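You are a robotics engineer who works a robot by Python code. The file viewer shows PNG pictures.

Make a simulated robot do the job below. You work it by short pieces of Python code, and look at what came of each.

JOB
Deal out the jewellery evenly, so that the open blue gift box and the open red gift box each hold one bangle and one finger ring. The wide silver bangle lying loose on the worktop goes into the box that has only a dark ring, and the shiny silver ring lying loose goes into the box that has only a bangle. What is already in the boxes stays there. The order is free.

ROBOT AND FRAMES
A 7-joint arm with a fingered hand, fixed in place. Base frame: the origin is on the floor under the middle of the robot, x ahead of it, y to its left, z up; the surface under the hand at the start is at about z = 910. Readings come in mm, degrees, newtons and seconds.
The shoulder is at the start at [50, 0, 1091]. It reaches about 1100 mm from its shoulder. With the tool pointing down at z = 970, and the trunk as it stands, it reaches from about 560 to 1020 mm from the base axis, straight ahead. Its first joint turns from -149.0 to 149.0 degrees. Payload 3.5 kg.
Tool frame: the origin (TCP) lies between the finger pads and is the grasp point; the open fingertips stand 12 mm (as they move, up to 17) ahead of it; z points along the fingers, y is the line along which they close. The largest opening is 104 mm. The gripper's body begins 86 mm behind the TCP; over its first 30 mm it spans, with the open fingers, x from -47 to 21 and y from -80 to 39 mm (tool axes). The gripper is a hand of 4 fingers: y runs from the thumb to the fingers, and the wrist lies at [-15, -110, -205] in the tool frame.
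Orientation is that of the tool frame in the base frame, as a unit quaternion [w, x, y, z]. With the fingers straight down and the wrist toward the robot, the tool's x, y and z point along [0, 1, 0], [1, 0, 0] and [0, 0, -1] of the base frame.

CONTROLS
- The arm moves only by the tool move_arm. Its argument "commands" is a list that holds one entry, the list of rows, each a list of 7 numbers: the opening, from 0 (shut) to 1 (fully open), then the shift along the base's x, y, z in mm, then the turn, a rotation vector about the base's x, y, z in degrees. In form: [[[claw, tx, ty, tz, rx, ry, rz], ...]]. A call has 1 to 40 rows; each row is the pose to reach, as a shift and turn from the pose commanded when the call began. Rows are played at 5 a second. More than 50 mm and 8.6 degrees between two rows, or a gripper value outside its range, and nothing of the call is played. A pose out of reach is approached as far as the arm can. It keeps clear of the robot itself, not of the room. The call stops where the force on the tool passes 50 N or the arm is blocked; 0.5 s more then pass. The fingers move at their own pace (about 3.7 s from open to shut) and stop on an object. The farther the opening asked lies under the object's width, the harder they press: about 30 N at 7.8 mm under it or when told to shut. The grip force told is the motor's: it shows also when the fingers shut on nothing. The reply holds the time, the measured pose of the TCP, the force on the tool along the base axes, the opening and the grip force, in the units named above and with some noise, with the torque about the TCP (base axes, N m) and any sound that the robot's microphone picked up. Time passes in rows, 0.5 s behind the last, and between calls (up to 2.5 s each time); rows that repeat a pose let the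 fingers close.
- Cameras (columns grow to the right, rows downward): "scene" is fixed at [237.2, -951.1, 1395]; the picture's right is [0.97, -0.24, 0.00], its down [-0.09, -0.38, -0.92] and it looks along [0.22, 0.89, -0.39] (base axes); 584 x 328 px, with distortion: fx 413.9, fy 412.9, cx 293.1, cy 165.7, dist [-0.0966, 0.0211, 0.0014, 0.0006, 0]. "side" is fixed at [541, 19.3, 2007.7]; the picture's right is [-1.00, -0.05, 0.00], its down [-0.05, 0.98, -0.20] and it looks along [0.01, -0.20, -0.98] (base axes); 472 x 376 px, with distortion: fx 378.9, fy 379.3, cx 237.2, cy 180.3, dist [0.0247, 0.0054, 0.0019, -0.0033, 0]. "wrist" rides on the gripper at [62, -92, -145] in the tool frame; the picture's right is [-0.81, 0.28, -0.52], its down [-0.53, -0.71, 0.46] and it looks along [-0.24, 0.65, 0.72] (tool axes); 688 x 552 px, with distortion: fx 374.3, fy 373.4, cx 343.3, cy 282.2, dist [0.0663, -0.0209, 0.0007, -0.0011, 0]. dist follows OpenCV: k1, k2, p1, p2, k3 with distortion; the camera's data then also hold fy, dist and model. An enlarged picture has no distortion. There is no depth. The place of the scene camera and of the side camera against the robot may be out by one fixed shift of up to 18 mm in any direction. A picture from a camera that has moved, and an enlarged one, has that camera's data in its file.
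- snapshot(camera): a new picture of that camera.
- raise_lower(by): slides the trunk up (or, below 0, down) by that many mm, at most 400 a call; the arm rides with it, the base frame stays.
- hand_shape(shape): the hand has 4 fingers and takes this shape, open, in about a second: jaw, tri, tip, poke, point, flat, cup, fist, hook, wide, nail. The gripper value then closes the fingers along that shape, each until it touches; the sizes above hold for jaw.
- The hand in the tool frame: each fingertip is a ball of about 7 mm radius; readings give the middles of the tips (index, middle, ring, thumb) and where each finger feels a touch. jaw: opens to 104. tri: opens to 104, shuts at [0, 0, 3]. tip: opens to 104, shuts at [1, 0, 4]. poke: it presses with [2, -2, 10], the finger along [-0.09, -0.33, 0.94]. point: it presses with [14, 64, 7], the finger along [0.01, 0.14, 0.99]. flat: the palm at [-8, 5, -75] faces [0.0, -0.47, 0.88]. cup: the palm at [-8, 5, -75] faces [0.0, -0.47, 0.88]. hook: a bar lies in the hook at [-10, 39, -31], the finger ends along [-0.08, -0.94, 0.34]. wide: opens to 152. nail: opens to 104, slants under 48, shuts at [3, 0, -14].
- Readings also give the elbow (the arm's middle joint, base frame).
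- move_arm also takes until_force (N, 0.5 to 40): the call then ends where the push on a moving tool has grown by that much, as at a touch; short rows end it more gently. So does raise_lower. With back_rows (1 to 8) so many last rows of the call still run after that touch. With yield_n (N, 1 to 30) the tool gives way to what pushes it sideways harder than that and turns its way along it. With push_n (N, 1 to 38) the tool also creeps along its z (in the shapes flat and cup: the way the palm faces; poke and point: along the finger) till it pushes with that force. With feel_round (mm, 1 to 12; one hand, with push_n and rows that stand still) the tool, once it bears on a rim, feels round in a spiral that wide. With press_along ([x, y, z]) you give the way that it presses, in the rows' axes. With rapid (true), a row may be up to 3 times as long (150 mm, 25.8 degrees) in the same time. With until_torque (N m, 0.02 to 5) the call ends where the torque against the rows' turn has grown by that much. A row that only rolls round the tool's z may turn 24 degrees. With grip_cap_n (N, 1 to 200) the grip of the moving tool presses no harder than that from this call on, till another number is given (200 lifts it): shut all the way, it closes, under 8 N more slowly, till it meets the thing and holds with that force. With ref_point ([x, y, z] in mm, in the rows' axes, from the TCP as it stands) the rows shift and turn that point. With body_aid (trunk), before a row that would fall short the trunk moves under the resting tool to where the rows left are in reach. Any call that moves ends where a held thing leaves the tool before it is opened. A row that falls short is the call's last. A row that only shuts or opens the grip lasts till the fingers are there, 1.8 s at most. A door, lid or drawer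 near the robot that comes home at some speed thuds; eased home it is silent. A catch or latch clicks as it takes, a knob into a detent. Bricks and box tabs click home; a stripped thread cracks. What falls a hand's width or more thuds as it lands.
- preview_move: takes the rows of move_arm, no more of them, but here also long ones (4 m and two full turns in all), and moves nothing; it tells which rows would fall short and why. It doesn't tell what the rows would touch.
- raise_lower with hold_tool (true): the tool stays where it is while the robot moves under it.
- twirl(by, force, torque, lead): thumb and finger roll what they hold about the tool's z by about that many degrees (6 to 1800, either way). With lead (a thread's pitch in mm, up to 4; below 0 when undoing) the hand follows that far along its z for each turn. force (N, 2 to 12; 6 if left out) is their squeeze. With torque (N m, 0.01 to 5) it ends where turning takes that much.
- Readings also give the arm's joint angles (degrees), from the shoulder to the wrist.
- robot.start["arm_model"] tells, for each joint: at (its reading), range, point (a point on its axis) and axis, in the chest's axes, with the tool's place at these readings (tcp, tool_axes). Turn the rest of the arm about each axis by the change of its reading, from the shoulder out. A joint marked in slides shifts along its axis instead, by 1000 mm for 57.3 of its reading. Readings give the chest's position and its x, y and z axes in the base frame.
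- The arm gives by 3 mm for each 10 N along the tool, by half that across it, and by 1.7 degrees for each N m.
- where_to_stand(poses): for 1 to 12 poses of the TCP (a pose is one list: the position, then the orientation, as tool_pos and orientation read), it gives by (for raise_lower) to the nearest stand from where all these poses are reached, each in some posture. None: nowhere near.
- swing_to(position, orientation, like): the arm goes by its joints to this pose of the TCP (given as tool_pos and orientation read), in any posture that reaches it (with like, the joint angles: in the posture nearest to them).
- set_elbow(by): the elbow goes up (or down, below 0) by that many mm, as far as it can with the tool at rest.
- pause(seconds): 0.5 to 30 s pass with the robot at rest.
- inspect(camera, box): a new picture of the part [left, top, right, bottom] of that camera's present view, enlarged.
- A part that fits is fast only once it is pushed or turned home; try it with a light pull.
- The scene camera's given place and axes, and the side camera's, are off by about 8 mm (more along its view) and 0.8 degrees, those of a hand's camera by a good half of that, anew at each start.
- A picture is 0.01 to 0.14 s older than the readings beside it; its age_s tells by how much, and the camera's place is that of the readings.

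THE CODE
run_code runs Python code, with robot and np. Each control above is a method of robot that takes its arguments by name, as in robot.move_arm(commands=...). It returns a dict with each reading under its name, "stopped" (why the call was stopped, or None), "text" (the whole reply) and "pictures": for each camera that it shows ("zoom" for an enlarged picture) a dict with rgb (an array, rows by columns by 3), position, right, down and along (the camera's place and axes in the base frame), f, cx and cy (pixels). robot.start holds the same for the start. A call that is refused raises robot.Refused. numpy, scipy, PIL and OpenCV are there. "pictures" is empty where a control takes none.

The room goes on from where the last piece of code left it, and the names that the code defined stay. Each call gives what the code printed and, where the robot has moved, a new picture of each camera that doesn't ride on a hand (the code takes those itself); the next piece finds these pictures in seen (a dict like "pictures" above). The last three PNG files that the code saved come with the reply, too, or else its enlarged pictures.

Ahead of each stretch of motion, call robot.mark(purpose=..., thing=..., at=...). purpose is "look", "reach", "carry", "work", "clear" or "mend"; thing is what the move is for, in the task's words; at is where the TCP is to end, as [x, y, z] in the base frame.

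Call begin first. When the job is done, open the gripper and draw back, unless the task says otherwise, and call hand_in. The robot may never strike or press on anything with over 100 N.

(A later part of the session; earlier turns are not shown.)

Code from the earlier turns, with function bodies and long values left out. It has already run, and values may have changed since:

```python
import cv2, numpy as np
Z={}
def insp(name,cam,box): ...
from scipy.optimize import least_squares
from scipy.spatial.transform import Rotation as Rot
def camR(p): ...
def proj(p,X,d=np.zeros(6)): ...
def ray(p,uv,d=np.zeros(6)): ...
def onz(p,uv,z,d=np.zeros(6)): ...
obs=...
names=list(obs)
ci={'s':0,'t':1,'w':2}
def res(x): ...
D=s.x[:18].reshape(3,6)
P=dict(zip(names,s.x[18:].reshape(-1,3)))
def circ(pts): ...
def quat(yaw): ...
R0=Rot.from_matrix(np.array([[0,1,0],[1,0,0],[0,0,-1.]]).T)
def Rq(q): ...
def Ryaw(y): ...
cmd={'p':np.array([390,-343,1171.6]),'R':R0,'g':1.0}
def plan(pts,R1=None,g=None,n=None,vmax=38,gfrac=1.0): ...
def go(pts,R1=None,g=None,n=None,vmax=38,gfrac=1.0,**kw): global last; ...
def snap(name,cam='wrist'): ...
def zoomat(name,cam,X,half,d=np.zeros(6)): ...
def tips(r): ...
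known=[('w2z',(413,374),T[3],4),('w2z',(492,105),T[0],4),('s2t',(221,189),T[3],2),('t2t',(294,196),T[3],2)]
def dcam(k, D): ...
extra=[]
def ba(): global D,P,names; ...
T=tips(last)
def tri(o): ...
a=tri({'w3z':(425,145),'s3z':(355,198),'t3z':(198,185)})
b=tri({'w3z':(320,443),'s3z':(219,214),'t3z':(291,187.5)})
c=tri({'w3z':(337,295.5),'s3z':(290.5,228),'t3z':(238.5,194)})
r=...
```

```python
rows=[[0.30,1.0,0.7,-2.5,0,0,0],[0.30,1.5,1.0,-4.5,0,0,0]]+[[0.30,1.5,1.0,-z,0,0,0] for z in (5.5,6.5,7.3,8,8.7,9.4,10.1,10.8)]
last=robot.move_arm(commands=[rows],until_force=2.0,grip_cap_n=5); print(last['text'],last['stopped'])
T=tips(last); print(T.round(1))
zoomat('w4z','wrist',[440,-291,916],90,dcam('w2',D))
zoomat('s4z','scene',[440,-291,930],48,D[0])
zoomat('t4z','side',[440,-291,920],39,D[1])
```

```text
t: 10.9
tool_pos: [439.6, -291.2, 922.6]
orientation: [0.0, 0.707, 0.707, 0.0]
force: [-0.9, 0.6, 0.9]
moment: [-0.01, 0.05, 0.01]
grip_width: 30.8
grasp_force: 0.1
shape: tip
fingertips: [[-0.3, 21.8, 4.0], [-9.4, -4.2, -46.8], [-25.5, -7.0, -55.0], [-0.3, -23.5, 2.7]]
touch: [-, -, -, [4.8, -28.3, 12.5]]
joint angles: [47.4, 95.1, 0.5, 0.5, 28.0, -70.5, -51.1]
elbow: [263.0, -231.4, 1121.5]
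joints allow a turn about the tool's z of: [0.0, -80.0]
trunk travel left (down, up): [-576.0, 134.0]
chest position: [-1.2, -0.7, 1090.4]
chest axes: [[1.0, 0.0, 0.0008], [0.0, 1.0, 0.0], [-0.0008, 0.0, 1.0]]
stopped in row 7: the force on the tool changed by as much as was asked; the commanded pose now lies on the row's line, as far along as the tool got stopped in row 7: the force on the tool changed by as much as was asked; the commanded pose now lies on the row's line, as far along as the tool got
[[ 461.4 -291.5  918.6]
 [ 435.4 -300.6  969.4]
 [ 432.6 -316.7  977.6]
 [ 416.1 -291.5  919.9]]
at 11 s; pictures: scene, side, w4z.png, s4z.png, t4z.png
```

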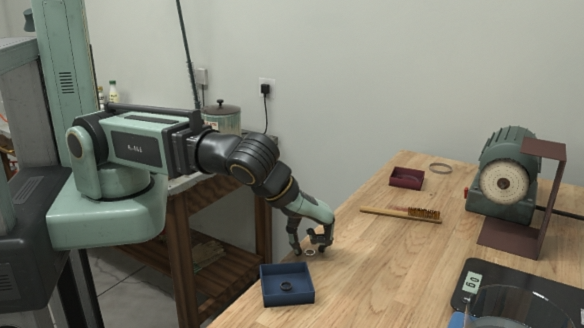

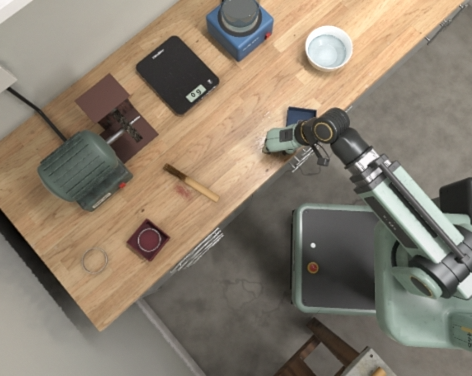

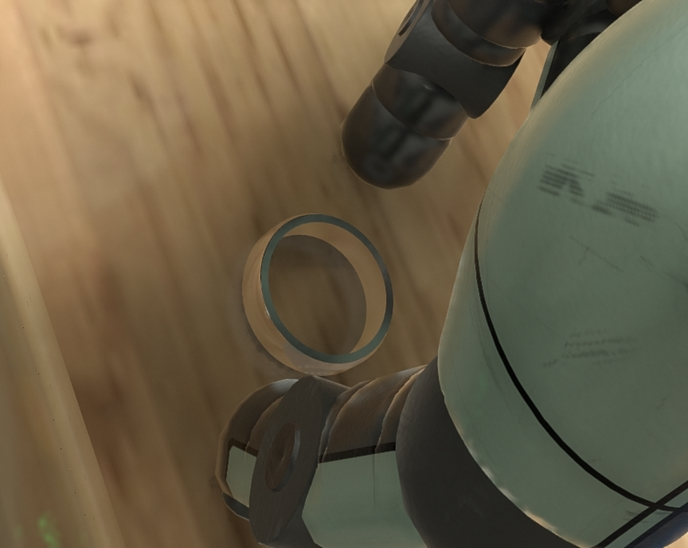

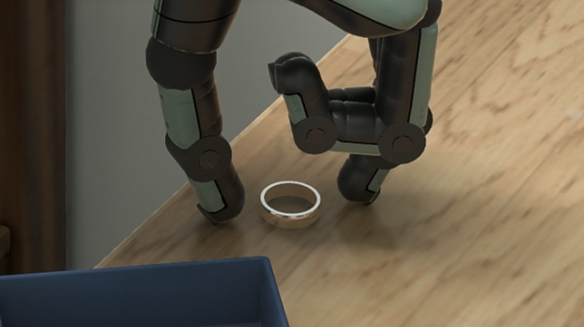

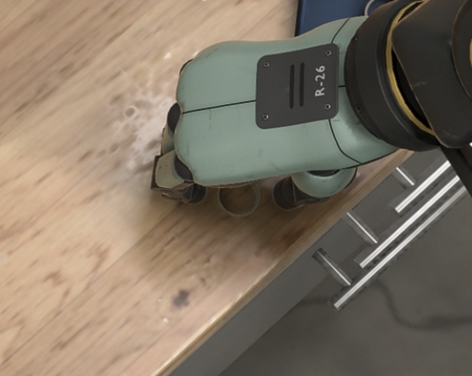

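```python
a=tri({'w4z':(391,139),'s4z':(358.5,183),'t4z':(195,187)})
b=tri({'w4z':(286,441),'s4z':(222,199),'t4z':(289,191)})
c=tri({'w4z':(327,288.5),'s4z':(290.5,198),'t4z':(238.5,194)})
print(a,b,c,c-(a+b)/2)
```

```text
[ 462.05587831 -291.8145602   918.94948789] [ 416.01970322 -291.278287    919.35818579] [ 439.47613402 -290.69765788  915.31475864] [ 0.43834326  0.84876572 -3.8390782 ]
at 11 s; pictures: none, as the robot has not moved
```

```python
rows=[[0.0,0.3,0.6,0,0,0,0]]*3
last=robot.move_arm(commands=[rows],push_n=2,grip_cap_n=4); print(last['text'],last['stopped'])
T=tips(last); print(T.round(1))
zoomat('w5z','wrist',[440,-291,916],70,dcam('w2',D))
zoomat('s5z','scene',[440,-291,925],40,D[0])
```

```text
t: 12.7
tool_pos: [441.6, -289.6, 923.2]
orientation: [0.0, 0.707, 0.707, 0.001]
force: [-0.6, -0.2, 2.4]
mean force: [0.13, 0.28, 4.1]
moment: [-0.03, 0.01, -0.01]
grip_width: 14.3
grasp_force: 4.1
shape: tip
fingertips: [[0.5, 11.2, 2.5], [-9.3, -3.0, -53.0], [-25.0, -5.9, -61.5], [0.5, -10.0, 1.0]]
touch: [[0.1, 10.6, 9.6], -, -, [-0.9, -9.4, 8.3]]
joint angles: [47.3, 95.3, 0.5, 0.5, 28.0, -70.5, -51.0]
elbow: [262.7, -231.4, 1118.4]
joints allow a turn about the tool's z of: [0.0, -80.0]
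trunk travel left (down, up): [-576.0, 134.0]
chest position: [-1.2, -0.7, 1090.3]
chest axes: [[1.0, 0.0, 0.0007], [0.0, 1.0, 0.0], [-0.0007, 0.0, 1.0]] None
[[ 452.8 -289.1  920.7]
 [ 438.5 -299.   976.2]
 [ 435.6 -314.7  984.7]
 [ 431.6 -289.1  922.2]]
at 13 s; pictures: scene, side, w5z.png, s5z.png
```

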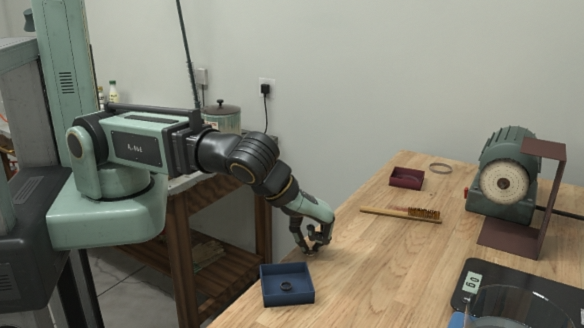

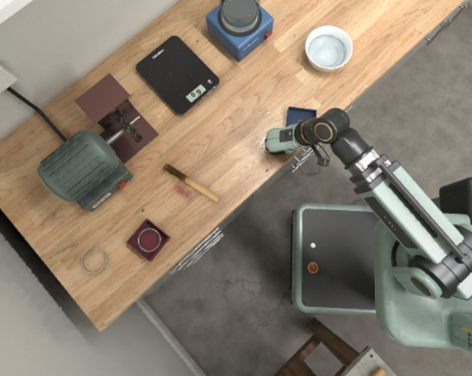

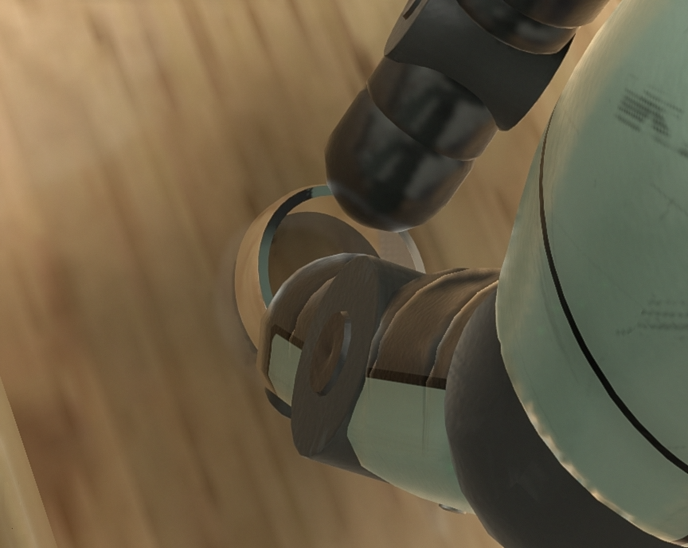

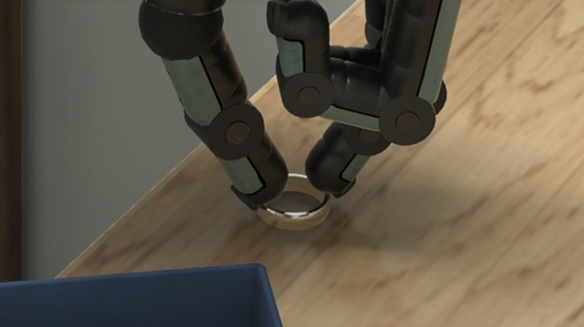

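```python
zoomat('w6z','wrist',[440,-291,916],58,dcam('w2',D))
zoomat('s6z','scene',[440,-291,920],28,D[0])
zoomat('t6z','side',[440,-291,920],30,D[1])
```

```text
at 13 s; pictures: w6z.png, s6z.png, t6z.png
```

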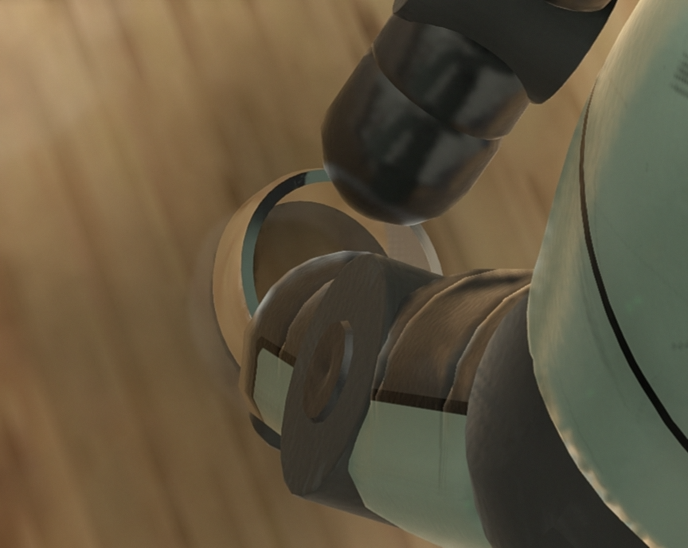

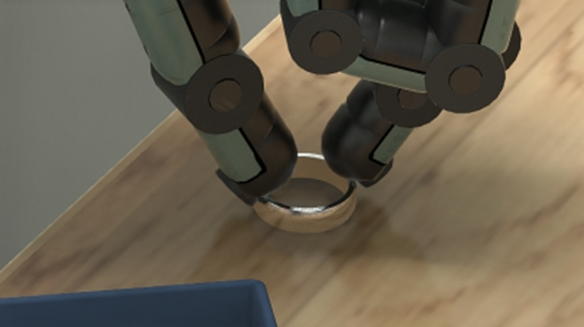

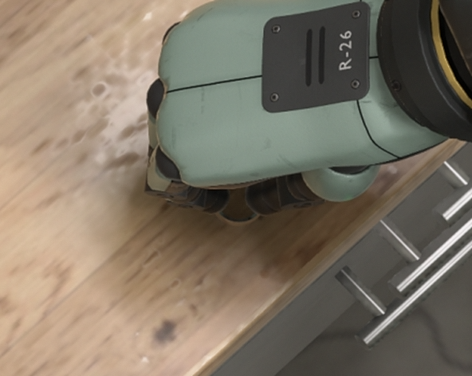

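```python
robot.mark(purpose='carry',thing='shiny silver ring',at=[791,-22,928])
rows=[[0.0,0,0,z,0,0,0] for z in (3,8,14,18)]
last=robot.move_arm(commands=[rows]); print(last['text'],last['stopped'])
T=tips(last); print(T.round(1))
zoomat('w7z','wrist',[440,-291,928],70,dcam('w2',D))
zoomat('s7z','scene',[440,-291,930],34,D[0])
```

```text
t: 13.9
tool_pos: [440.7, -289.7, 941.9]
orientation: [0.0, 0.707, 0.707, 0.001]
force: [0.5, -0.9, 0.3]
moment: [-0.01, 0.02, 0.01]
grip_width: 2.9
grasp_force: 0.0
shape: tip
fingertips: [[1.1, 11.9, 5.3], [-8.2, -3.0, -47.9], [-25.4, -7.6, -56.1], [0.2, -8.6, 2.4]]
joint angles: [47.4, 97.6, 0.5, 0.5, 27.7, -72.7, -49.9]
elbow: [264.8, -231.4, 1132.9]
joints allow a turn about the tool's z of: [0.0, -80.0]
trunk travel left (down, up): [-576.0, 134.0]
chest position: [-1.2, -0.8, 1090.4]
chest axes: [[1.0, 0.0, 0.0007], [0.0, 1.0, 0.0], [-0.0007, 0.0, 1.0]]
stopped in row 4: the held thing left the tool; the commanded pose is now the measured one stopped in row 4: the held thing left the tool; the commanded pose is now the measured one
[[ 452.6 -288.6  936.6]
 [ 437.6 -298.   989.8]
 [ 433.  -315.2  998. ]
 [ 432.1 -289.5  939.5]]
at 14 s; pictures: scene, side, w7z.png, s7z.png
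```

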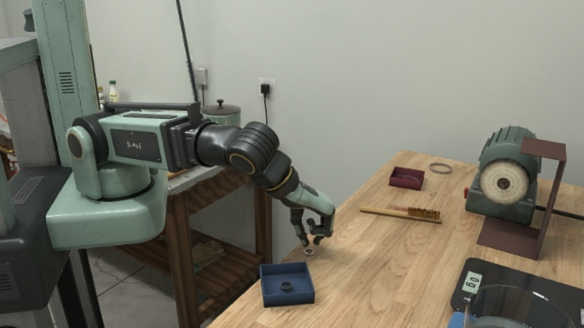

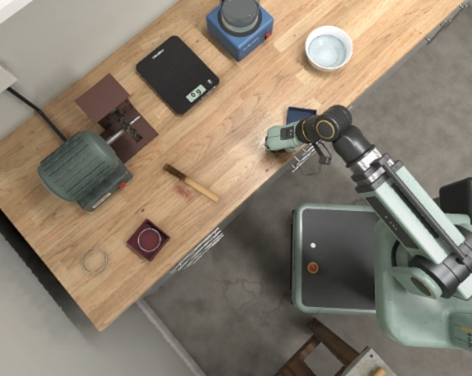

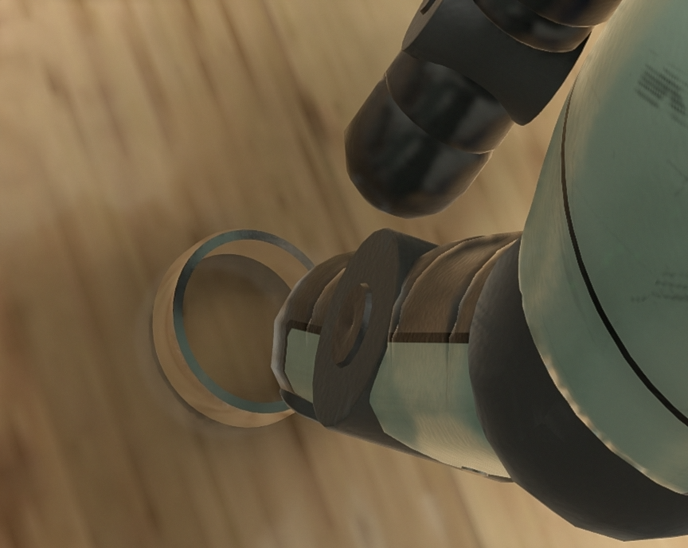

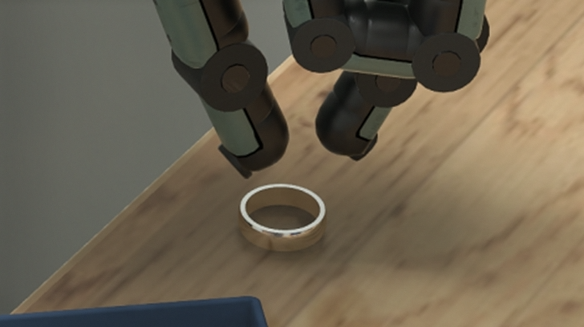

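```python
c=tri({'w7z':(254,321),'s7z':(282.5,210)}); print(c)
robot.mark(purpose='mend',thing='shiny silver ring',at=[float(c[0]),float(c[1])-1.5,905])
r=robot.hand_shape(shape='nail'); print(r['text'])
cmd['p']=np.array(r['tool_pos']); cmd['g']=min(1,r['grip_width']/104); cmd['R']=R0
tgt=np.array([c[0],c[1]-1.0,912.0])
d=tgt-cmd['p']
# the finger ends only draw up under 48 mm, so most of the descent comes late
gs=[0.78,0.70,0.63,0.57,0.51,0.45,0.39,0.33,0.30,0.30,0.30,0.30,0.30,0.30,0.30,0.30]
fr=[0.01,0.03,0.06,0.09,0.12,0.16,0.20,0.25,0.30,0.36,0.44,0.54,0.68,0.83,0.95,1.0]
rows=[[g,d[0]*min(1,2*f),d[1]*min(1,2*f),d[2]*f,0,0,0] for g,f in zip(gs,fr)]
last=robot.move_arm(commands=[rows],grip_cap_n=10,until_force=4); print(last['text'])
cmd['p']=tgt; cmd['g']=0.30
T=tips(last); print(T.round(1))
zoomat('w8z','wrist',[440,-291,916],90,dcam('w2',D))
zoomat('s8z','scene',[440,-291,925],40,D[0])
zoomat('t8z','side',[440,-291,920],39,D[1])
```

```text
[ 438.32678291 -287.94284499  915.18484791]
t: 14.8
tool_pos: [440.7, -289.8, 942.0]
orientation: [0.0, 0.707, 0.707, 0.001]
force: [-0.3, 0.2, 0.2]
moment: [-0.04, 0.03, -0.01]
grip_width: 98.1
grasp_force: 0.1
shape: nail
fingertips: [[-0.4, 54.5, 4.1], [-9.3, -2.8, -46.2], [-25.4, -7.1, -54.7], [0.4, -57.9, 2.4]]
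joint angles: [47.4, 97.6, 0.5, 0.5, 27.7, -72.7, -49.9]
elbow: [264.8, -231.4, 1132.9]
trunk travel left (down, up): [-576.0, 134.0]
chest position: [-1.2, -0.7, 1090.4]
chest axes: [[1.0, 0.0, 0.0007], [0.0, 1.0, 0.0], [-0.0007, 0.0, 1.0]]
t: 20.1
tool_pos: [438.5, -288.4, 911.1]
orientation: [0.0, 0.707, 0.707, 0.001]
force: [0.3, -0.1, -0.7]
moment: [0.01, 0.0, 0.02]
grip_width: 30.9
grasp_force: 0.0
shape: nail
fingertips: [[2.2, 22.2, -14.4], [-9.5, -3.7, -47.0], [-25.4, -7.1, -54.7], [1.8, -24.1, -14.8]]
joint angles: [47.5, 93.6, 0.4, 0.4, 28.4, -69.2, -52.0]
elbow: [262.0, -229.4, 1111.9]
joints allow a turn about the tool's z of: [0.0, -80.0]
trunk travel left (down, up): [-576.0, 134.0]
chest position: [-1.1, -0.8, 1090.4]
chest axes: [[1.0, 0.0, 0.0007], [0.0, 1.0, 0.0], [-0.0007, 0.0, 1.0]]
[[ 460.7 -286.2  925.5]
 [ 434.7 -298.   958.1]
 [ 431.3 -313.9  965.8]
 [ 414.4 -286.6  925.9]]
at 20 s; pictures: scene, side, w8z.png, s8z.png, t8z.png
```

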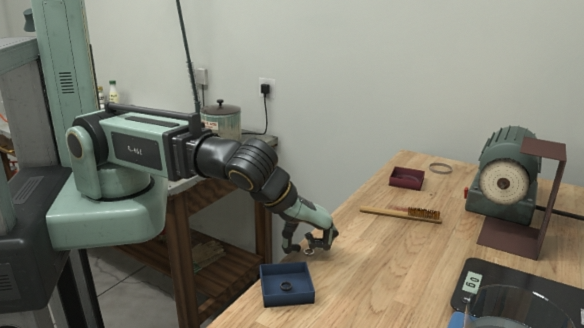

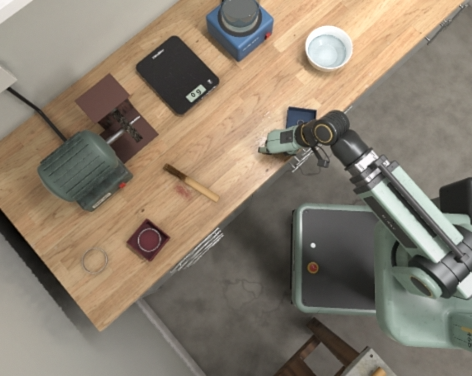

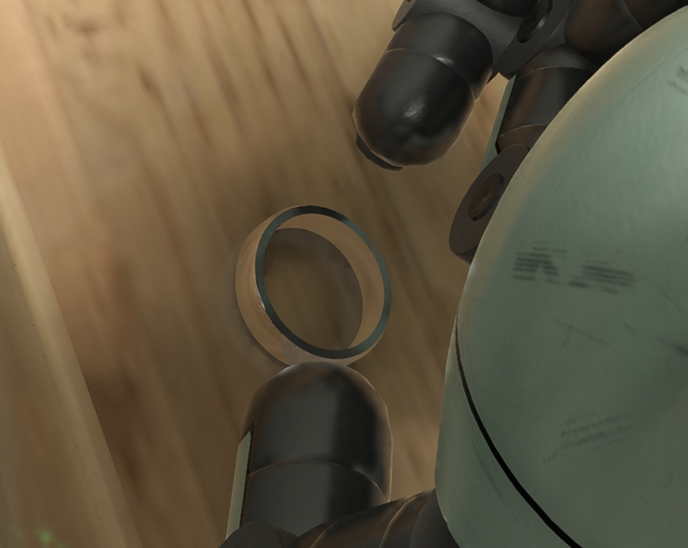

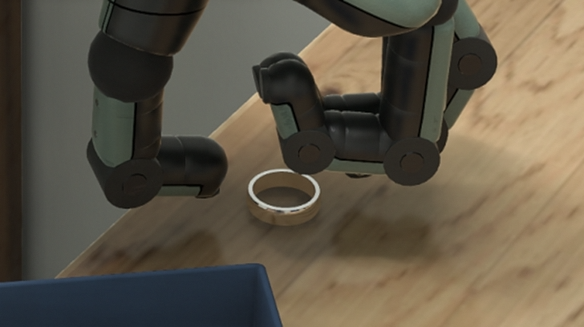

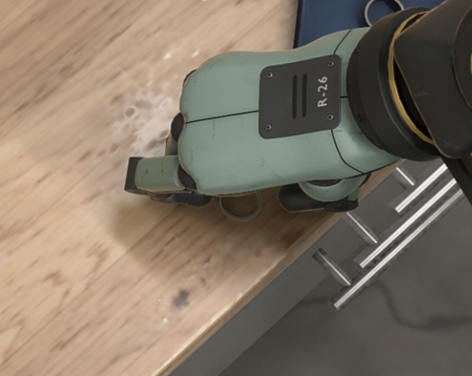

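```python
a=tri({'w8z':(407,114),'t8z':(195,190)})
b=tri({'w8z':(318,434),'s8z':(199,164),'t8z':(294,197)})
c=tri({'w8z':(323,281.5),'s8z':(283.5,191),'t8z':(241.5,200)})
print(a,b,c,c-(a+b)/2)
# wrist only, with known heights
dw=dcam('w8z',D)
a=onz(Z['w8z'],(407,114),T[0,2],dw); b=onz(Z['w8z'],(318,434),T[3,2],dw); c=onz(Z['w8z'],(323,281.5),915.5,dw)
print(a,b,c,c-(a+b)/2)
```

```text
[ 462.06559829 -289.91659786  923.12439333] [ 414.12656488 -288.00159189  927.79110925] [ 438.39914486 -288.46781996  915.80125371] [ 0.30306327  0.49127491 -9.65649758]
[ 459.96431821 -287.87769557  925.53448318] [ 414.57369476 -288.86094784  925.8684287 ] [ 438.09863312 -288.2808507   915.5       ] [  0.82962664   0.088471   -10.20145594]
at 20 s; pictures: none, as the robot has not moved
```

```python
rows=[[0.30,0.4,-0.1,-2.5,0,0,0]]+[[0.30,0.6,-0.2,-z,0,0,0] for z in (4.5,5.7,6.7,7.5,8.3,9.1,9.9,10.7,11.5)]
last=robot.move_arm(commands=[rows],until_force=3.0); print(last['text'])
T=tips(last); print(T.round(1))
zoomat('w9z','wrist',[440,-291,916],90,dcam('w2',D))
mid=(T[0]+T[3])/2
if last['stopped'] and abs(mid[1]+286.5)<2.2 and mid[2]<921:
    last=robot.move_arm(commands=[[[0.0,0,0,0,0,0,0]]*2],push_n=3,grip_cap_n=5); print(last['text'])
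    T=tips(last); print(T.round(1))
zoomat('w10z','wrist',[440,-291,916],70,dcam('w2',D))
zoomat('s10z','scene',[440,-291,920],34,D[0])
```

```text
t: 22.5
tool_pos: [438.4, -290.5, 904.2]
orientation: [0.001, 0.707, 0.707, 0.001]
force: [-0.9, 0.9, 1.9]
moment: [0.0, -0.02, -0.01]
grip_width: 31.4
grasp_force: 0.1
shape: nail
fingertips: [[2.2, 22.2, -14.4], [-9.5, -3.7, -47.0], [-25.4, -7.1, -54.7], [1.8, -24.1, -14.8]]
touch: [[6.2, 18.8, -6.9], -, -, -]
joint angles: [47.6, 92.4, 0.4, 0.4, 28.7, -68.1, -52.7]
elbow: [259.7, -231.8, 1105.1]
joints allow a turn about the tool's z of: [0.0, -80.0]
trunk travel left (down, up): [-576.0, 134.0]
chest position: [-1.3, -0.6, 1090.4]
chest axes: [[1.0, 0.0, 0.0009], [0.0, 1.0, 0.0], [-0.0009, 0.0, 1.0]]
stopped in row 9: the force on the tool changed by as much as was asked; the commanded pose now lies on the row's line, as far along as the tool got
[[ 460.6 -288.3  918.7]
 [ 434.6 -300.   951.2]
 [ 431.1 -315.9  958.9]
 [ 414.3 -288.7  918.9]]
t: 24.3
tool_pos: [438.5, -290.1, 904.3]
orientation: [0.001, 0.708, 0.707, 0.0]
force: [-1.0, -1.0, 3.1]
mean force: [-0.79, -0.12, 3.28]
moment: [0.02, 0.06, 0.03]
grip_width: 16.9
grasp_force: 4.7
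shape: nail
fingertips: [[2.8, 15.4, -13.3], [-9.4, -3.7, -56.0], [-24.8, -6.2, -63.3], [3.1, -17.5, -15.0]]
touch: [[3.9, 11.3, -9.4], -, -, [2.2, -11.6, -10.6]]
joint angles: [47.5, 92.4, 0.4, 0.4, 28.6, -68.2, -52.6]
elbow: [259.7, -231.8, 1105.1]
joints allow a turn about the tool's z of: [0.0, -80.0]
trunk travel left (down, up): [-576.0, 134.0]
chest position: [-1.4, -0.7, 1090.4]
chest axes: [[1.0, 0.0, 0.0009], [0.0, 1.0, 0.0], [-0.0009, 0.0, 1.0]]
[[ 453.9 -287.3  917.6]
 [ 434.7 -299.4  960.3]
 [ 432.2 -314.8  967.6]
 [ 421.  -287.   919.3]]
at 24 s; pictures: scene, side, w9z.png, w10z.png, s10z.png
```

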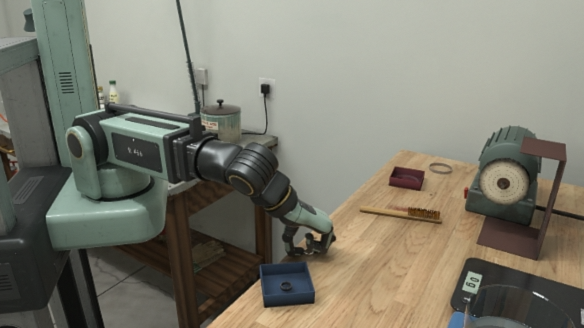

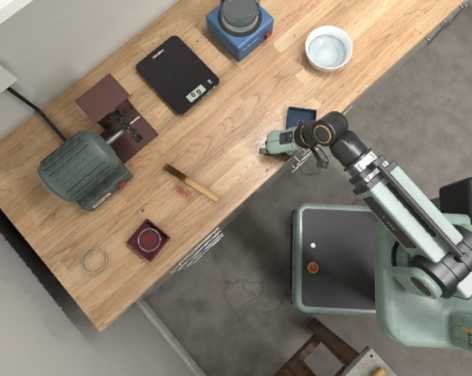

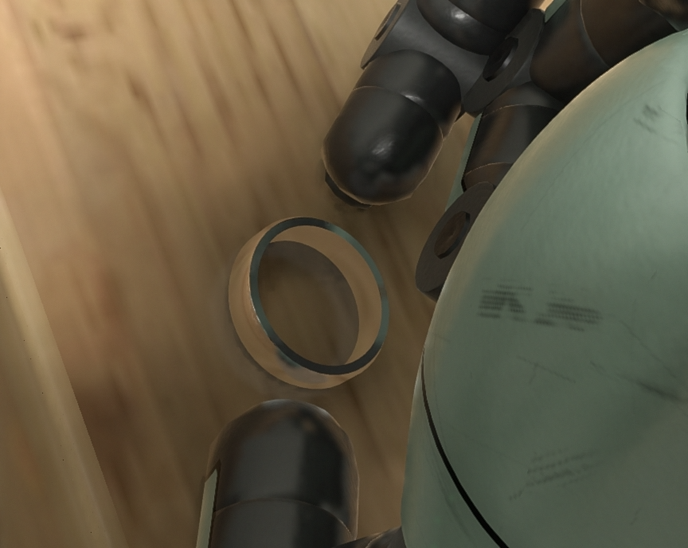

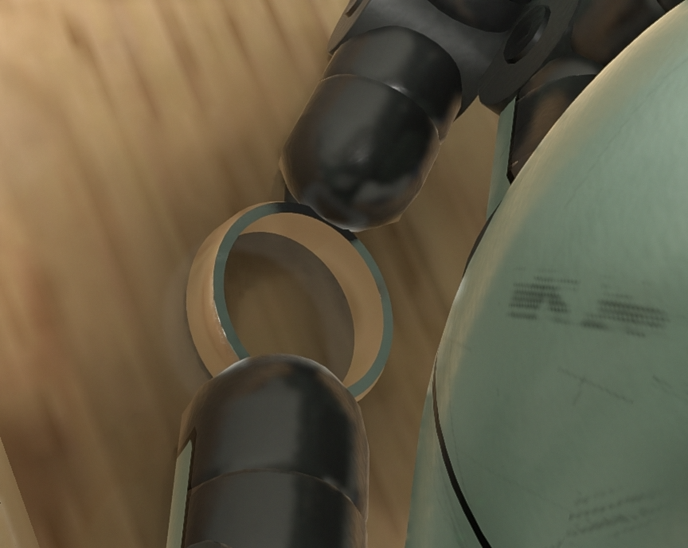

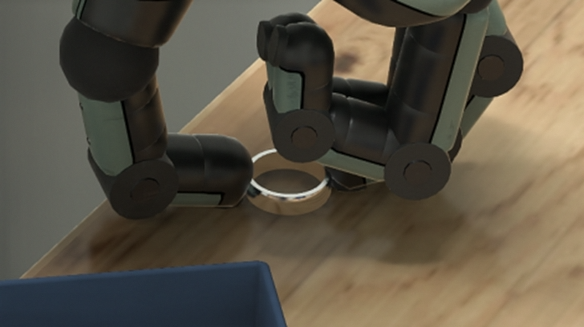

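```python
robot.mark(purpose='carry',thing='shiny silver ring',at=[791,-25,930])
rows=[[0.0,0,0,z,0,0,0] for z in (4,11,19,27,35,42)]
last=robot.move_arm(commands=[rows]); print(last['text'],last['stopped'])
T=tips(last); print(T.round(1)); mid=(T[0]+T[3])/2
zoomat('w11z','wrist',mid,70,dcam('w2',D))
zoomat('s11z','scene',mid,40,D[0])
zoomat('t11z','side',mid,30,D[1])
```

```text
t: 25.6
tool_pos: [437.2, -288.9, 933.1]
orientation: [0.001, 0.708, 0.707, 0.0]
force: [0.0, -0.2, 0.8]
moment: [0.0, -0.02, -0.03]
grip_width: 6.7
grasp_force: 0.1
shape: nail
fingertips: [[3.6, 8.0, -13.5], [-8.1, -3.6, -47.2], [-25.1, -7.0, -55.4], [3.1, -11.9, -14.2]]
joint angles: [47.5, 96.6, 0.4, 0.4, 27.8, -71.8, -50.4]
elbow: [261.3, -231.5, 1126.8]
joints allow a turn about the tool's z of: [0.0, -80.0]
trunk travel left (down, up): [-576.0, 134.0]
chest position: [-1.2, -0.7, 1090.4]
chest axes: [[1.0, 0.0, 0.0007], [0.0, 1.0, 0.0], [-0.0007, 0.0, 1.0]]
stopped in row 5: the held thing left the tool; the commanded pose is now the measured one stopped in row 5: the held thing left the tool; the commanded pose is now the measured one
[[ 445.2 -285.3  946.6]
 [ 433.5 -296.9  980.3]
 [ 430.1 -313.9  988.5]
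 [ 425.3 -285.8  947.3]]
at 26 s; pictures: scene, side, w11z.png, s11z.png, t11z.png
```

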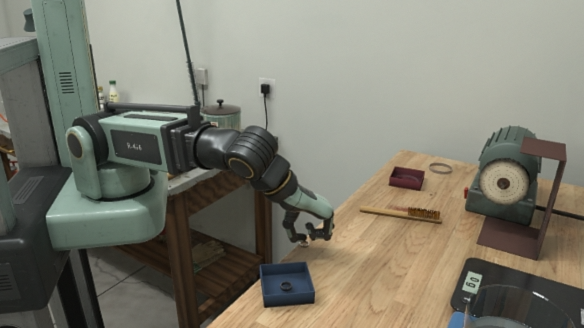

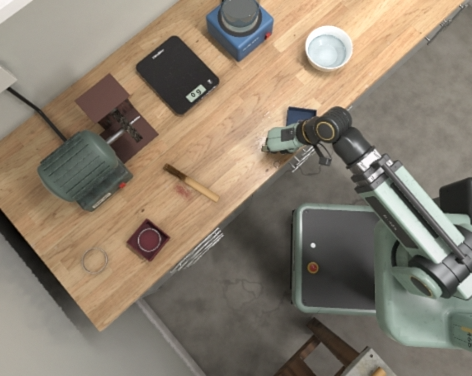

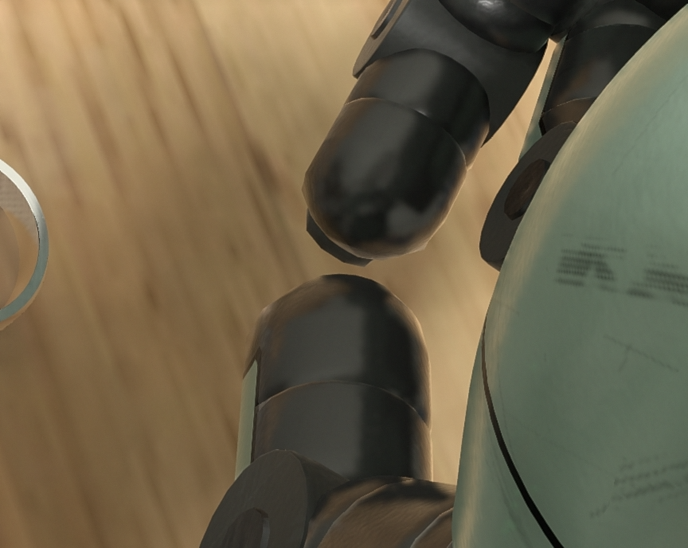

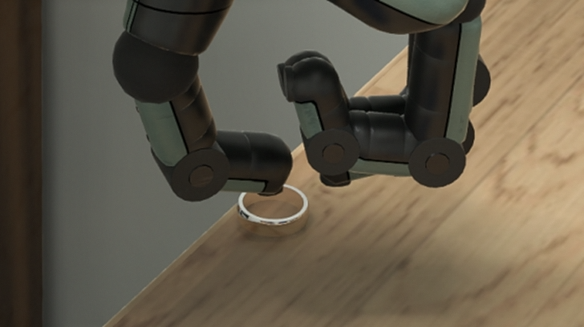

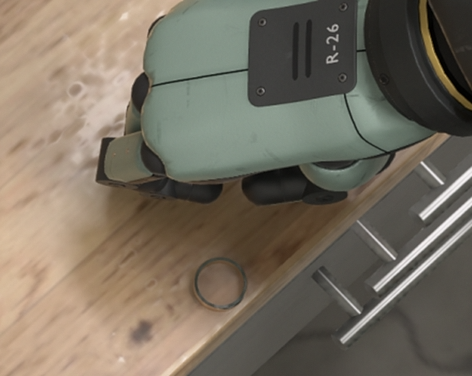

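```python
c=onz(Z['t11z'],(220,282),915.5,D[1]); print(c)
zoomat('w12z','wrist',c,62,dcam('w2',D))
zoomat('s12z','scene',c,30,D[0])
zoomat('t12z','side',c,18,D[1])
```

```text
[ 437.71629958 -258.23207025  915.5       ]
at 26 s; pictures: w12z.png, s12z.png, t12z.png
```

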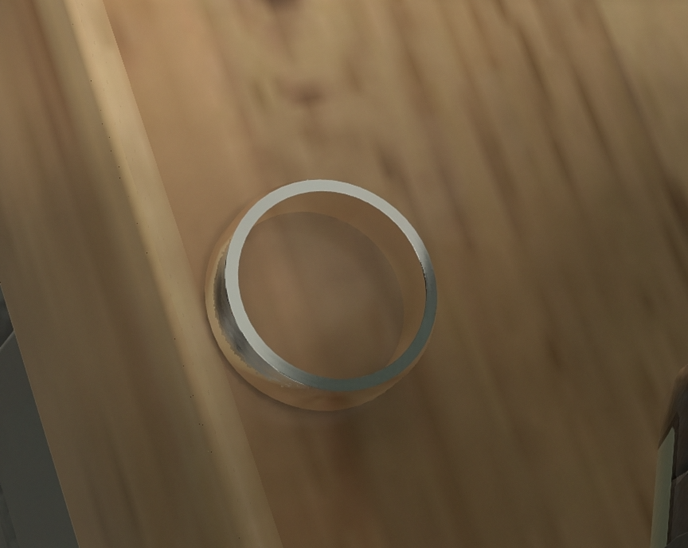

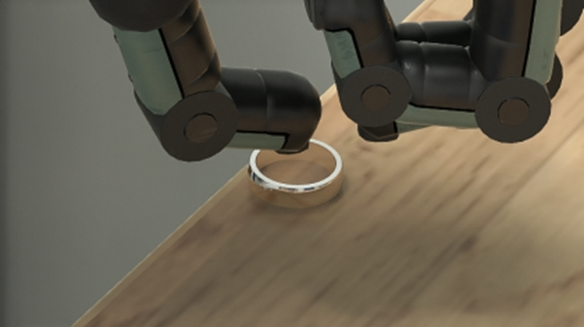

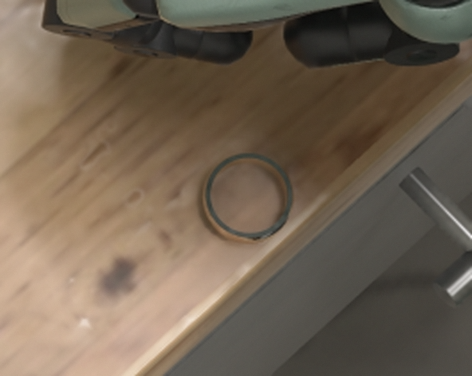

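```python
dw=dcam('w12z',D)
ring=onz(Z['w12z'],(331,286),915.5,dw); print(ring,onz(Z['t12z'],(249,196),915.5,D[1]),onz(Z['s12z'],(295.5,165),915.5,D[0]))
print(circ([onz(Z['w12z'],uv,915.5,dw) for uv in [(225,275),(437,295),(322,179),(342,392),(252,207),(408,365)]]))
e1=onz(Z['w12z'],(106,0),910.2,dw); e2=onz(Z['w12z'],(282,547),910.2,dw)
e=(e1-e2)/np.linalg.norm(e1-e2); n=np.array([e[1],-e[0],0]); print(e1,e2,np.degrees(np.arctan2(e[1],e[0])),n,(ring-e1)@n)
for z in (906,907,908): print(z,[((ring-onz(Z['w12z'],uv,z,dw))@n).round(1) for uv in [(64,0),(148,250),(240,540)]])
f1=onz(Z['t12z'],(130,372),910.2,D[1]); f2=onz(Z['t12z'],(430,95),910.2,D[1]); print(np.degrees(np.arctan2(*(f1-f2)[[1,0]])))
p0=np.array(last['tool_pos']); cmd['p']=p0; cmd['R']=Rq(last['orientation'])
for yaw in (-30,-47):
    rows=[[0.3,*(np.array(t)-p0),0,0,yaw] for t in ([438,-258,945],[438,-258,920])]
    print(yaw,robot.preview_move(commands=[rows])['text'])
print(robot.where_to_stand(poses=[[438,-258,920]+quat(-47),[438,-258,970]+quat(-47),[791,-22,924]+quat(9),[938,40,922]+quat(0),[370,-385,924]+quat(-50)]))
```

```text
[ 436.15101613 -257.27728037  915.5       ] [ 437.61748519 -257.82373376  915.5       ] [ 437.66857807 -257.57911122  915.5       ]
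(array([ 436.5, -257.4]), np.float64(19.7), array([ 0. ,  0. ,  0. ,  0. , -0. , -0.1]))
[ 452.69417074 -227.81703225  910.2       ] [ 415.65259764 -264.41705745  910.2       ] 44.65646416772595 [ 0.7028544  -0.71133374  0.        ] 9.32863937204094
906 [np.float64(11.4), np.float64(10.9), np.float64(10.9)]
907 [np.float64(11.8), np.float64(11.3), np.float64(11.3)]
908 [np.float64(12.2), np.float64(11.7), np.float64(11.7)]
45.279466219844295
-30 would fall short: row 1, 2 (row 1: joint 3, 4 at its end (1 is at the shoulder); short by 30.0 mm and 26.0 degrees; the last pose is in reach with the trunk moved by -200.0 mm; with body_aid the robot looks for a place from which the rows are in reach)
fingertips at the last pose, as now bent (base frame): [[449.0, -258.0, 935.0], [432.0, -264.0, 968.0], [421.0, -276.0, 976.0], [432.0, -250.0, 936.0]]
-47 would fall short: row 1, 2 (row 1: joint 3, 4 at its end (1 is at the shoulder); short by 31.0 mm and 42.0 degrees; the last pose is in reach with the trunk moved by -200.0 mm; with body_aid the robot looks for a place from which the rows are in reach)
fingertips at the last pose, as now bent (base frame): [[448.0, -261.0, 935.0], [431.0, -261.0, 968.0], [417.0, -270.0, 976.0], [435.0, -248.0, 936.0]]
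{'stopped': None, 'text': 'by: -200.0', 'by': -200.0, 'pictures': {}}
at 26 s; pictures: scene, side
```

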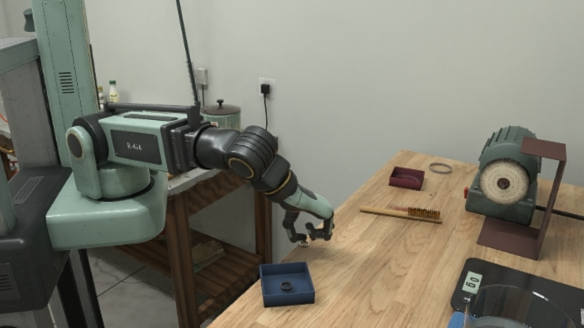

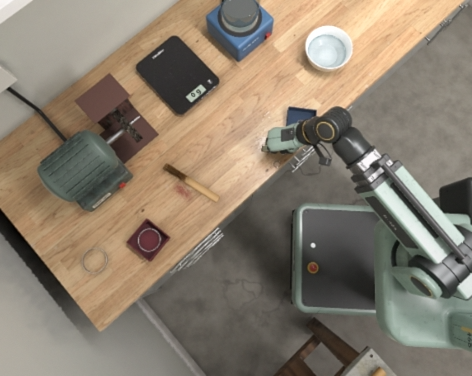

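```python
insp('t_base','side',[280,190,472,376])
insp('s_base','scene',[0,90,320,328])
```

```text
t_base (376, 472, 3) {'position': array([ 541. ,   19.3, 2007.7]), 'right': array([-0.9989, -0.0473,  0.    ]), 'down': array([-0.0464,  0.9792, -0.1977]), 'along': array([ 0.0094, -0.1975, -0.9803]), 'f': 773.6, 'cx': -25.4, 'cy': -19.2, 'age_s': 0.067}
s_base (327, 584, 3) {'position': array([ 237.2, -951.1, 1395. ]), 'right': array([ 0.9712, -0.2383,  0.    ]), 'down': array([-0.0933, -0.3805, -0.9201]), 'along': array([ 0.2192,  0.8936, -0.3918]), 'f': 535.5, 'cx': 413.7, 'cy': 103.9, 'age_s': 0.068}
at 26 s; pictures: t_base.png, s_base.png
```

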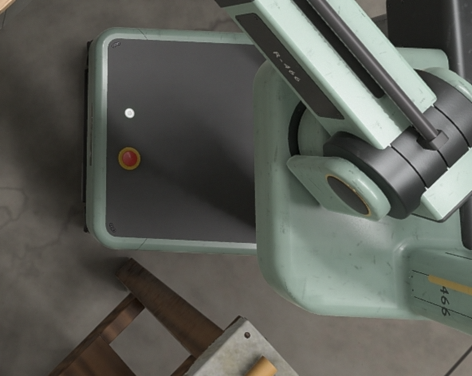

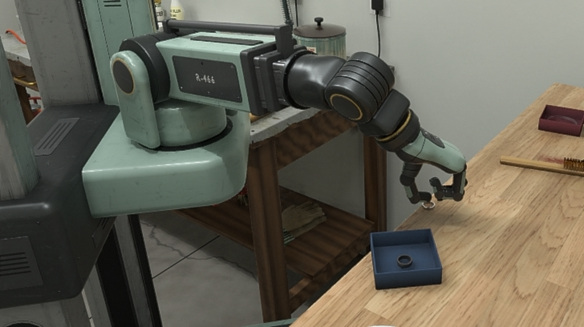

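```python
robot.mark(purpose='mend',thing='shiny silver ring',at=[436,-257,921])
r=robot.raise_lower(by=-225,hold_tool=True); print(r['text'])
cmd['p']=np.array(r['tool_pos']); cmd['R']=Rq(r['orientation']); cmd['g']=r['grip_width']/104
def Rt(yaw,tilt):  # tilt>0: thumb side lower
    return Ryaw(yaw)*Rot.from_euler('x',-tilt,degrees=True)
print(Rt(-45,6).apply([0,-16,0]))
rows,_=plan([[436,-257,948]],Rt(-45,6),g=0.5)
print(len(rows),robot.preview_move(commands=[rows])['text'])
rows,_=plan([[436,-257,915]],Rt(-45,6),g=0.5)
print(len(rows),robot.preview_move(commands=[rows])['text'])
```

```text
t: 29.6
tool_pos: [436.8, -289.2, 933.4]
orientation: [0.001, 0.708, 0.707, 0.0]
force: [-0.7, 0.4, 0.2]
moment: [0.02, 0.0, 0.01]
grip_width: 0.1
grasp_force: 2.8
shape: nail
fingertips: [[4.7, 4.3, -14.6], [-7.7, -2.7, -53.1], [-24.3, -6.1, -60.2], [3.2, -8.4, -16.4]]
joint angles: [47.5, 123.4, 2.7, 2.7, 26.5, -95.8, -38.3]
elbow: [273.9, -240.1, 1086.9]
trunk travel left (down, up): [-351.0, 359.0]
chest position: [0.2, 0.2, 867.3]
chest axes: [[1.0, 0.0, 0.0007], [0.0, 1.0, 0.0], [-0.0007, 0.0, 1.0]]
[-11.25173082  11.25173082  -1.67245541]
11 every row is in reach
fingertips at the last pose, as now bent (base frame): [[444.0, -255.0, 963.0], [427.0, -256.0, 1001.0], [412.0, -266.0, 1008.0], [434.0, -248.0, 963.0]]
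11 every row is in reach
fingertips at the last pose, as now bent (base frame): [[444.0, -255.0, 930.0], [427.0, -256.0, 968.0], [412.0, -266.0, 975.0], [434.0, -248.0, 930.0]]
at 30 s; pictures: scene, side
```

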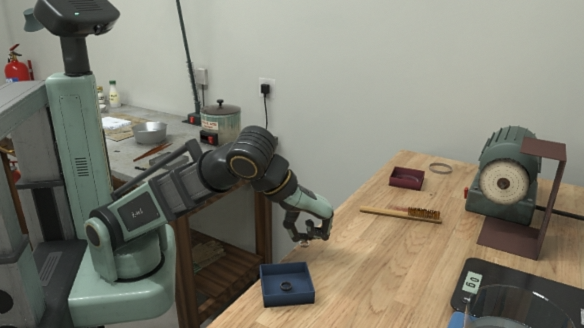

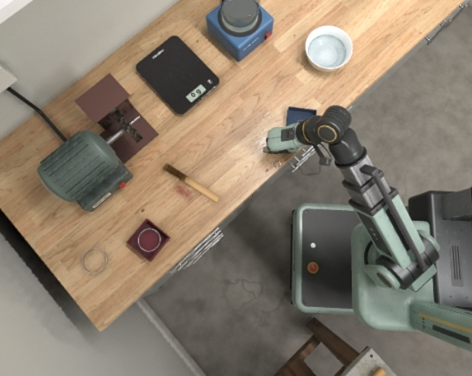

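```python
r=robot.hand_shape(shape='tri'); print(r['text'])
cmd['g']=0.95
go([[436.5,-275,944],[436,-256,938]],Rt(-45,6),g=0.30,n=13,gfrac=0.8,grip_cap_n=10)
T=tips(last); print(T.round(1))
zoomat('w13z','wrist',[436,-257,922],95,dcam('w2',D))
zoomat('s13z','scene',[436,-257,935],44,D[0])
zoomat('t13z','side',[436,-257,920],30,D[1])
for k in ('w13z','s13z','t13z'): print(k,proj(Z[k],np.r_[T[[0,1,3]],[ring]],dcam(k,D)).round(0).tolist())
```

```text
t: 30.4
tool_pos: [436.9, -289.2, 933.1]
orientation: [0.001, 0.708, 0.707, 0.0]
force: [-1.1, 0.3, -0.4]
moment: [0.01, 0.02, 0.0]
grip_width: 94.7
grasp_force: 0.0
shape: tri
fingertips: [[8.7, 58.5, 2.1], [-9.2, 49.9, 4.1], [-24.7, -7.5, -56.6], [0.7, -57.6, 2.7]]
joint angles: [47.5, 123.4, 2.7, 2.7, 26.5, -95.7, -38.3]
elbow: [273.9, -240.1, 1086.9]
trunk travel left (down, up): [-351.0, 359.0]
chest position: [0.2, 0.2, 867.3]
chest axes: [[1.0, 0.0, 0.0007], [0.0, 1.0, 0.0], [-0.0007, 0.0, 1.0]]
t: 33.8
tool_pos: [436.3, -254.5, 938.2]
orientation: [0.048, 0.923, 0.382, 0.021]
force: [-0.2, -0.1, 0.2]
moment: [-0.02, 0.01, 0.01]
grip_width: 31.3
grasp_force: 0.1
shape: tri
fingertips: [[9.2, 22.6, 4.1], [-8.3, 22.1, 3.6], [-25.2, -7.2, -54.4], [0.1, -24.8, 2.9]]
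joint angles: [31.4, 128.3, 0.7, 0.7, -9.1, -86.1, 10.6]
elbow: [269.3, -133.8, 1069.2]
joints allow a turn about the tool's z of: [70.0, -60.0]
trunk travel left (down, up): [-351.0, 359.0]
chest position: [0.2, 0.3, 867.3]
chest axes: [[1.0, 0.0, 0.0007], [0.0, 1.0, -0.0001], [-0.0007, 0.0001, 1.0]]
[[ 459.  -264.2  936.5]
 [ 446.2 -276.2  936.9]
 [ 409.3 -263.3  991.5]
 [ 419.2 -237.2  932.7]]
w13z [[357.0, 75.0], [455.0, 138.0], [309.0, 408.0], [309.0, 290.0]]
s13z [[375.0, 166.0], [346.0, 191.0], [228.0, 145.0], [296.0, 221.0]]
t13z [[184.0, 161.0], [220.0, 130.0], [290.0, 239.0], [240.0, 195.0]]
at 34 s; pictures: scene, side, w13z.png, s13z.png, t13z.png
```

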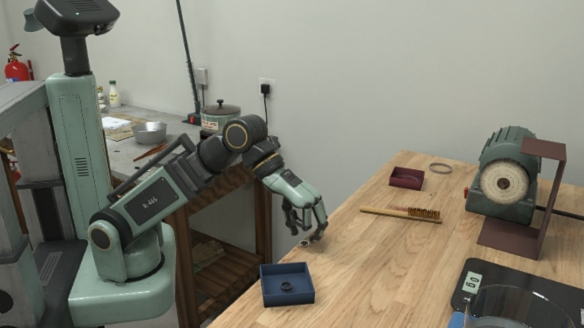

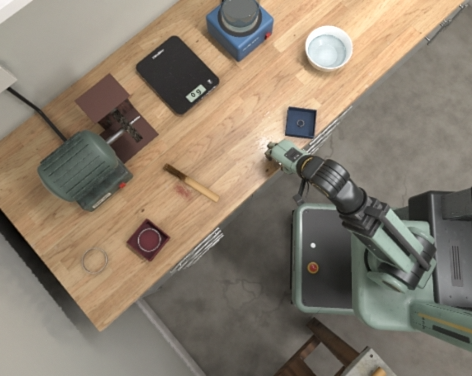

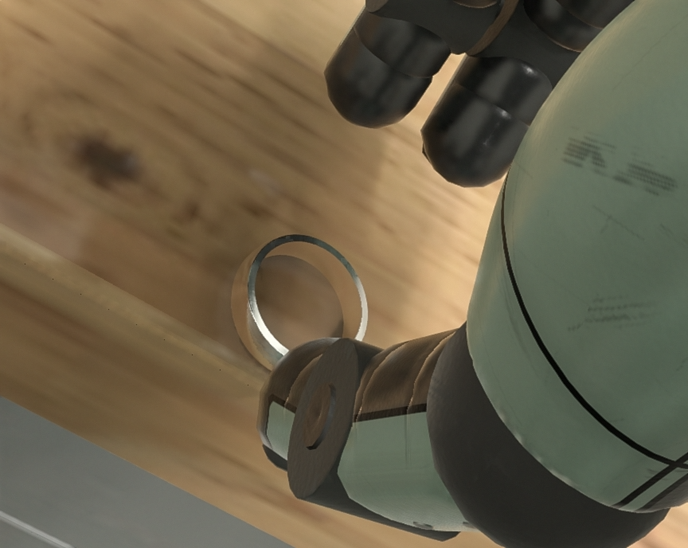

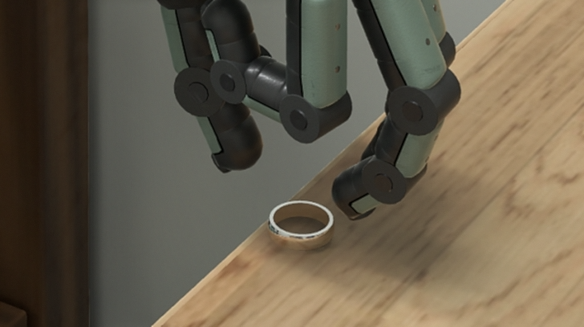

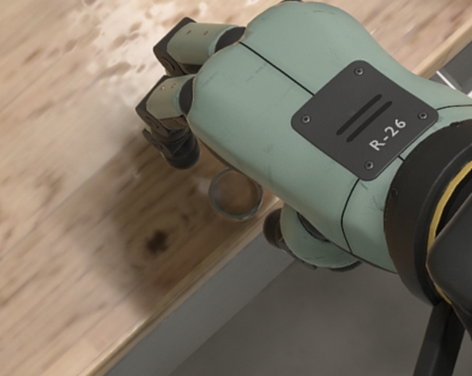

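```python
i_=tri({'w13z':(372,80),'t13z':(181,153)})
m_=tri({'w13z':(472,136),'s13z':(356,192)})
t_=tri({'w13z':(326,402),'s13z':(237,145),'t13z':(285,229)})
c=tri({'w13z':(307.5,300),'s13z':(301,219),'t13z':(236,194)})
print(i_,m_,t_,c)
E=np.array([[.7071,.7071,0],[.7071,-.7071,0],[0,0,1]])
print((np.array([i_,m_,t_])-c)@E.T)
print((T[[0,1,3]]-c)@E.T)
dw=dcam('w13z',D)
cw=onz(Z['w13z'],(307.5,300),915.5,dw)
print((np.array([onz(Z['w13z'],uv,z,dw) for uv,z in zip([(372,80),(472,136),(326,402)],T[[0,1,3],2])])-cw)@E.T)
ct=onz(Z['t13z'],(236,194),915.5,D[1])
print((np.array([onz(Z['t13z'],uv,z,D[1]) for uv,z in zip([(181,153),(285,229)],T[[0,3],2])])-ct)@E.T)
```

```text
[ 459.3944986  -268.23686692  933.89594574] [ 447.09731827 -279.19396326  937.75016899] [ 420.49263909 -239.97766136  933.69152652] [ 436.82311086 -257.18506192  915.24844121]
[[  8.14549695  23.77495958  18.64750453]
 [ -8.29760208  22.82738619  22.50172778]
 [  0.62007635 -23.71462953  18.44308531]]
[[ 10.7211859   20.64056849  21.25702932]
 [ -6.77927303  20.08261135  21.66536814]
 [  1.65188452 -26.62888227  17.47386106]]
[[  8.99643969  23.44250823  21.00547053]
 [ -8.62515165  24.19138064  21.41380934]
 [  0.42054985 -22.71943745  17.22230226]]
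[[  9.33427961  22.74598865  21.00547053]
 [  0.12882146 -23.627561    17.22230226]]
at 34 s; pictures: none, as the robot has not moved
```

```python
dxy=np.array([-0.3,-3.3,0])@E
zs=[3,7.5,12,15,16.5,17.5,18.3,19,19.7,20.4,21.1,21.8]
rows=[[0.30,dxy[0]*min(1,z/12),dxy[1]*min(1,z/12),-z,0,0,0] for z in zs]
last=robot.move_arm(commands=[rows],until_force=2.0); print(last['text'])
T=tips(last); print(T.round(1))
zoomat('w14z','wrist',[436,-257,916],80,dcam('w13z',D))
zoomat('s14z','scene',[436,-257,922],30,D[0])
zoomat('t14z','side',[436,-257,916],24,D[1])
```

```text
t: 36.5
tool_pos: [435.4, -254.3, 919.1]
orientation: [0.05, 0.922, 0.383, 0.021]
force: [0.6, -1.0, 1.2]
moment: [-0.07, -0.02, 0.02]
grip_width: 31.6
grasp_force: 0.2
shape: tri
fingertips: [[9.2, 22.6, 4.1], [-8.3, 22.1, 3.6], [-25.2, -7.2, -54.4], [0.1, -24.8, 2.9]]
touch: [-, [-13.1, 20.1, 12.1], -, -]
joint angles: [31.3, 126.5, 0.3, 0.3, -9.2, -84.3, 10.9]
elbow: [264.3, -129.5, 1053.2]
joints allow a turn about the tool's z of: [70.0, -60.0]
trunk travel left (down, up): [-353.0, 357.0]
chest position: [0.2, 0.3, 867.3]
chest axes: [[1.0, 0.0, 0.0007], [0.0, 1.0, -0.0001], [-0.0007, 0.0001, 1.0]]
stopped in row 11: the force on the tool changed by as much as was asked; the commanded pose now lies on the row's line, as far along as the tool got
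[[ 458.1 -263.9  917.5]
 [ 445.4 -276.   917.9]
 [ 408.4 -263.   972.4]
 [ 418.2 -237.1  913.5]]
at 36 s; pictures: scene, side, w14z.png, s14z.png, t14z.png
```

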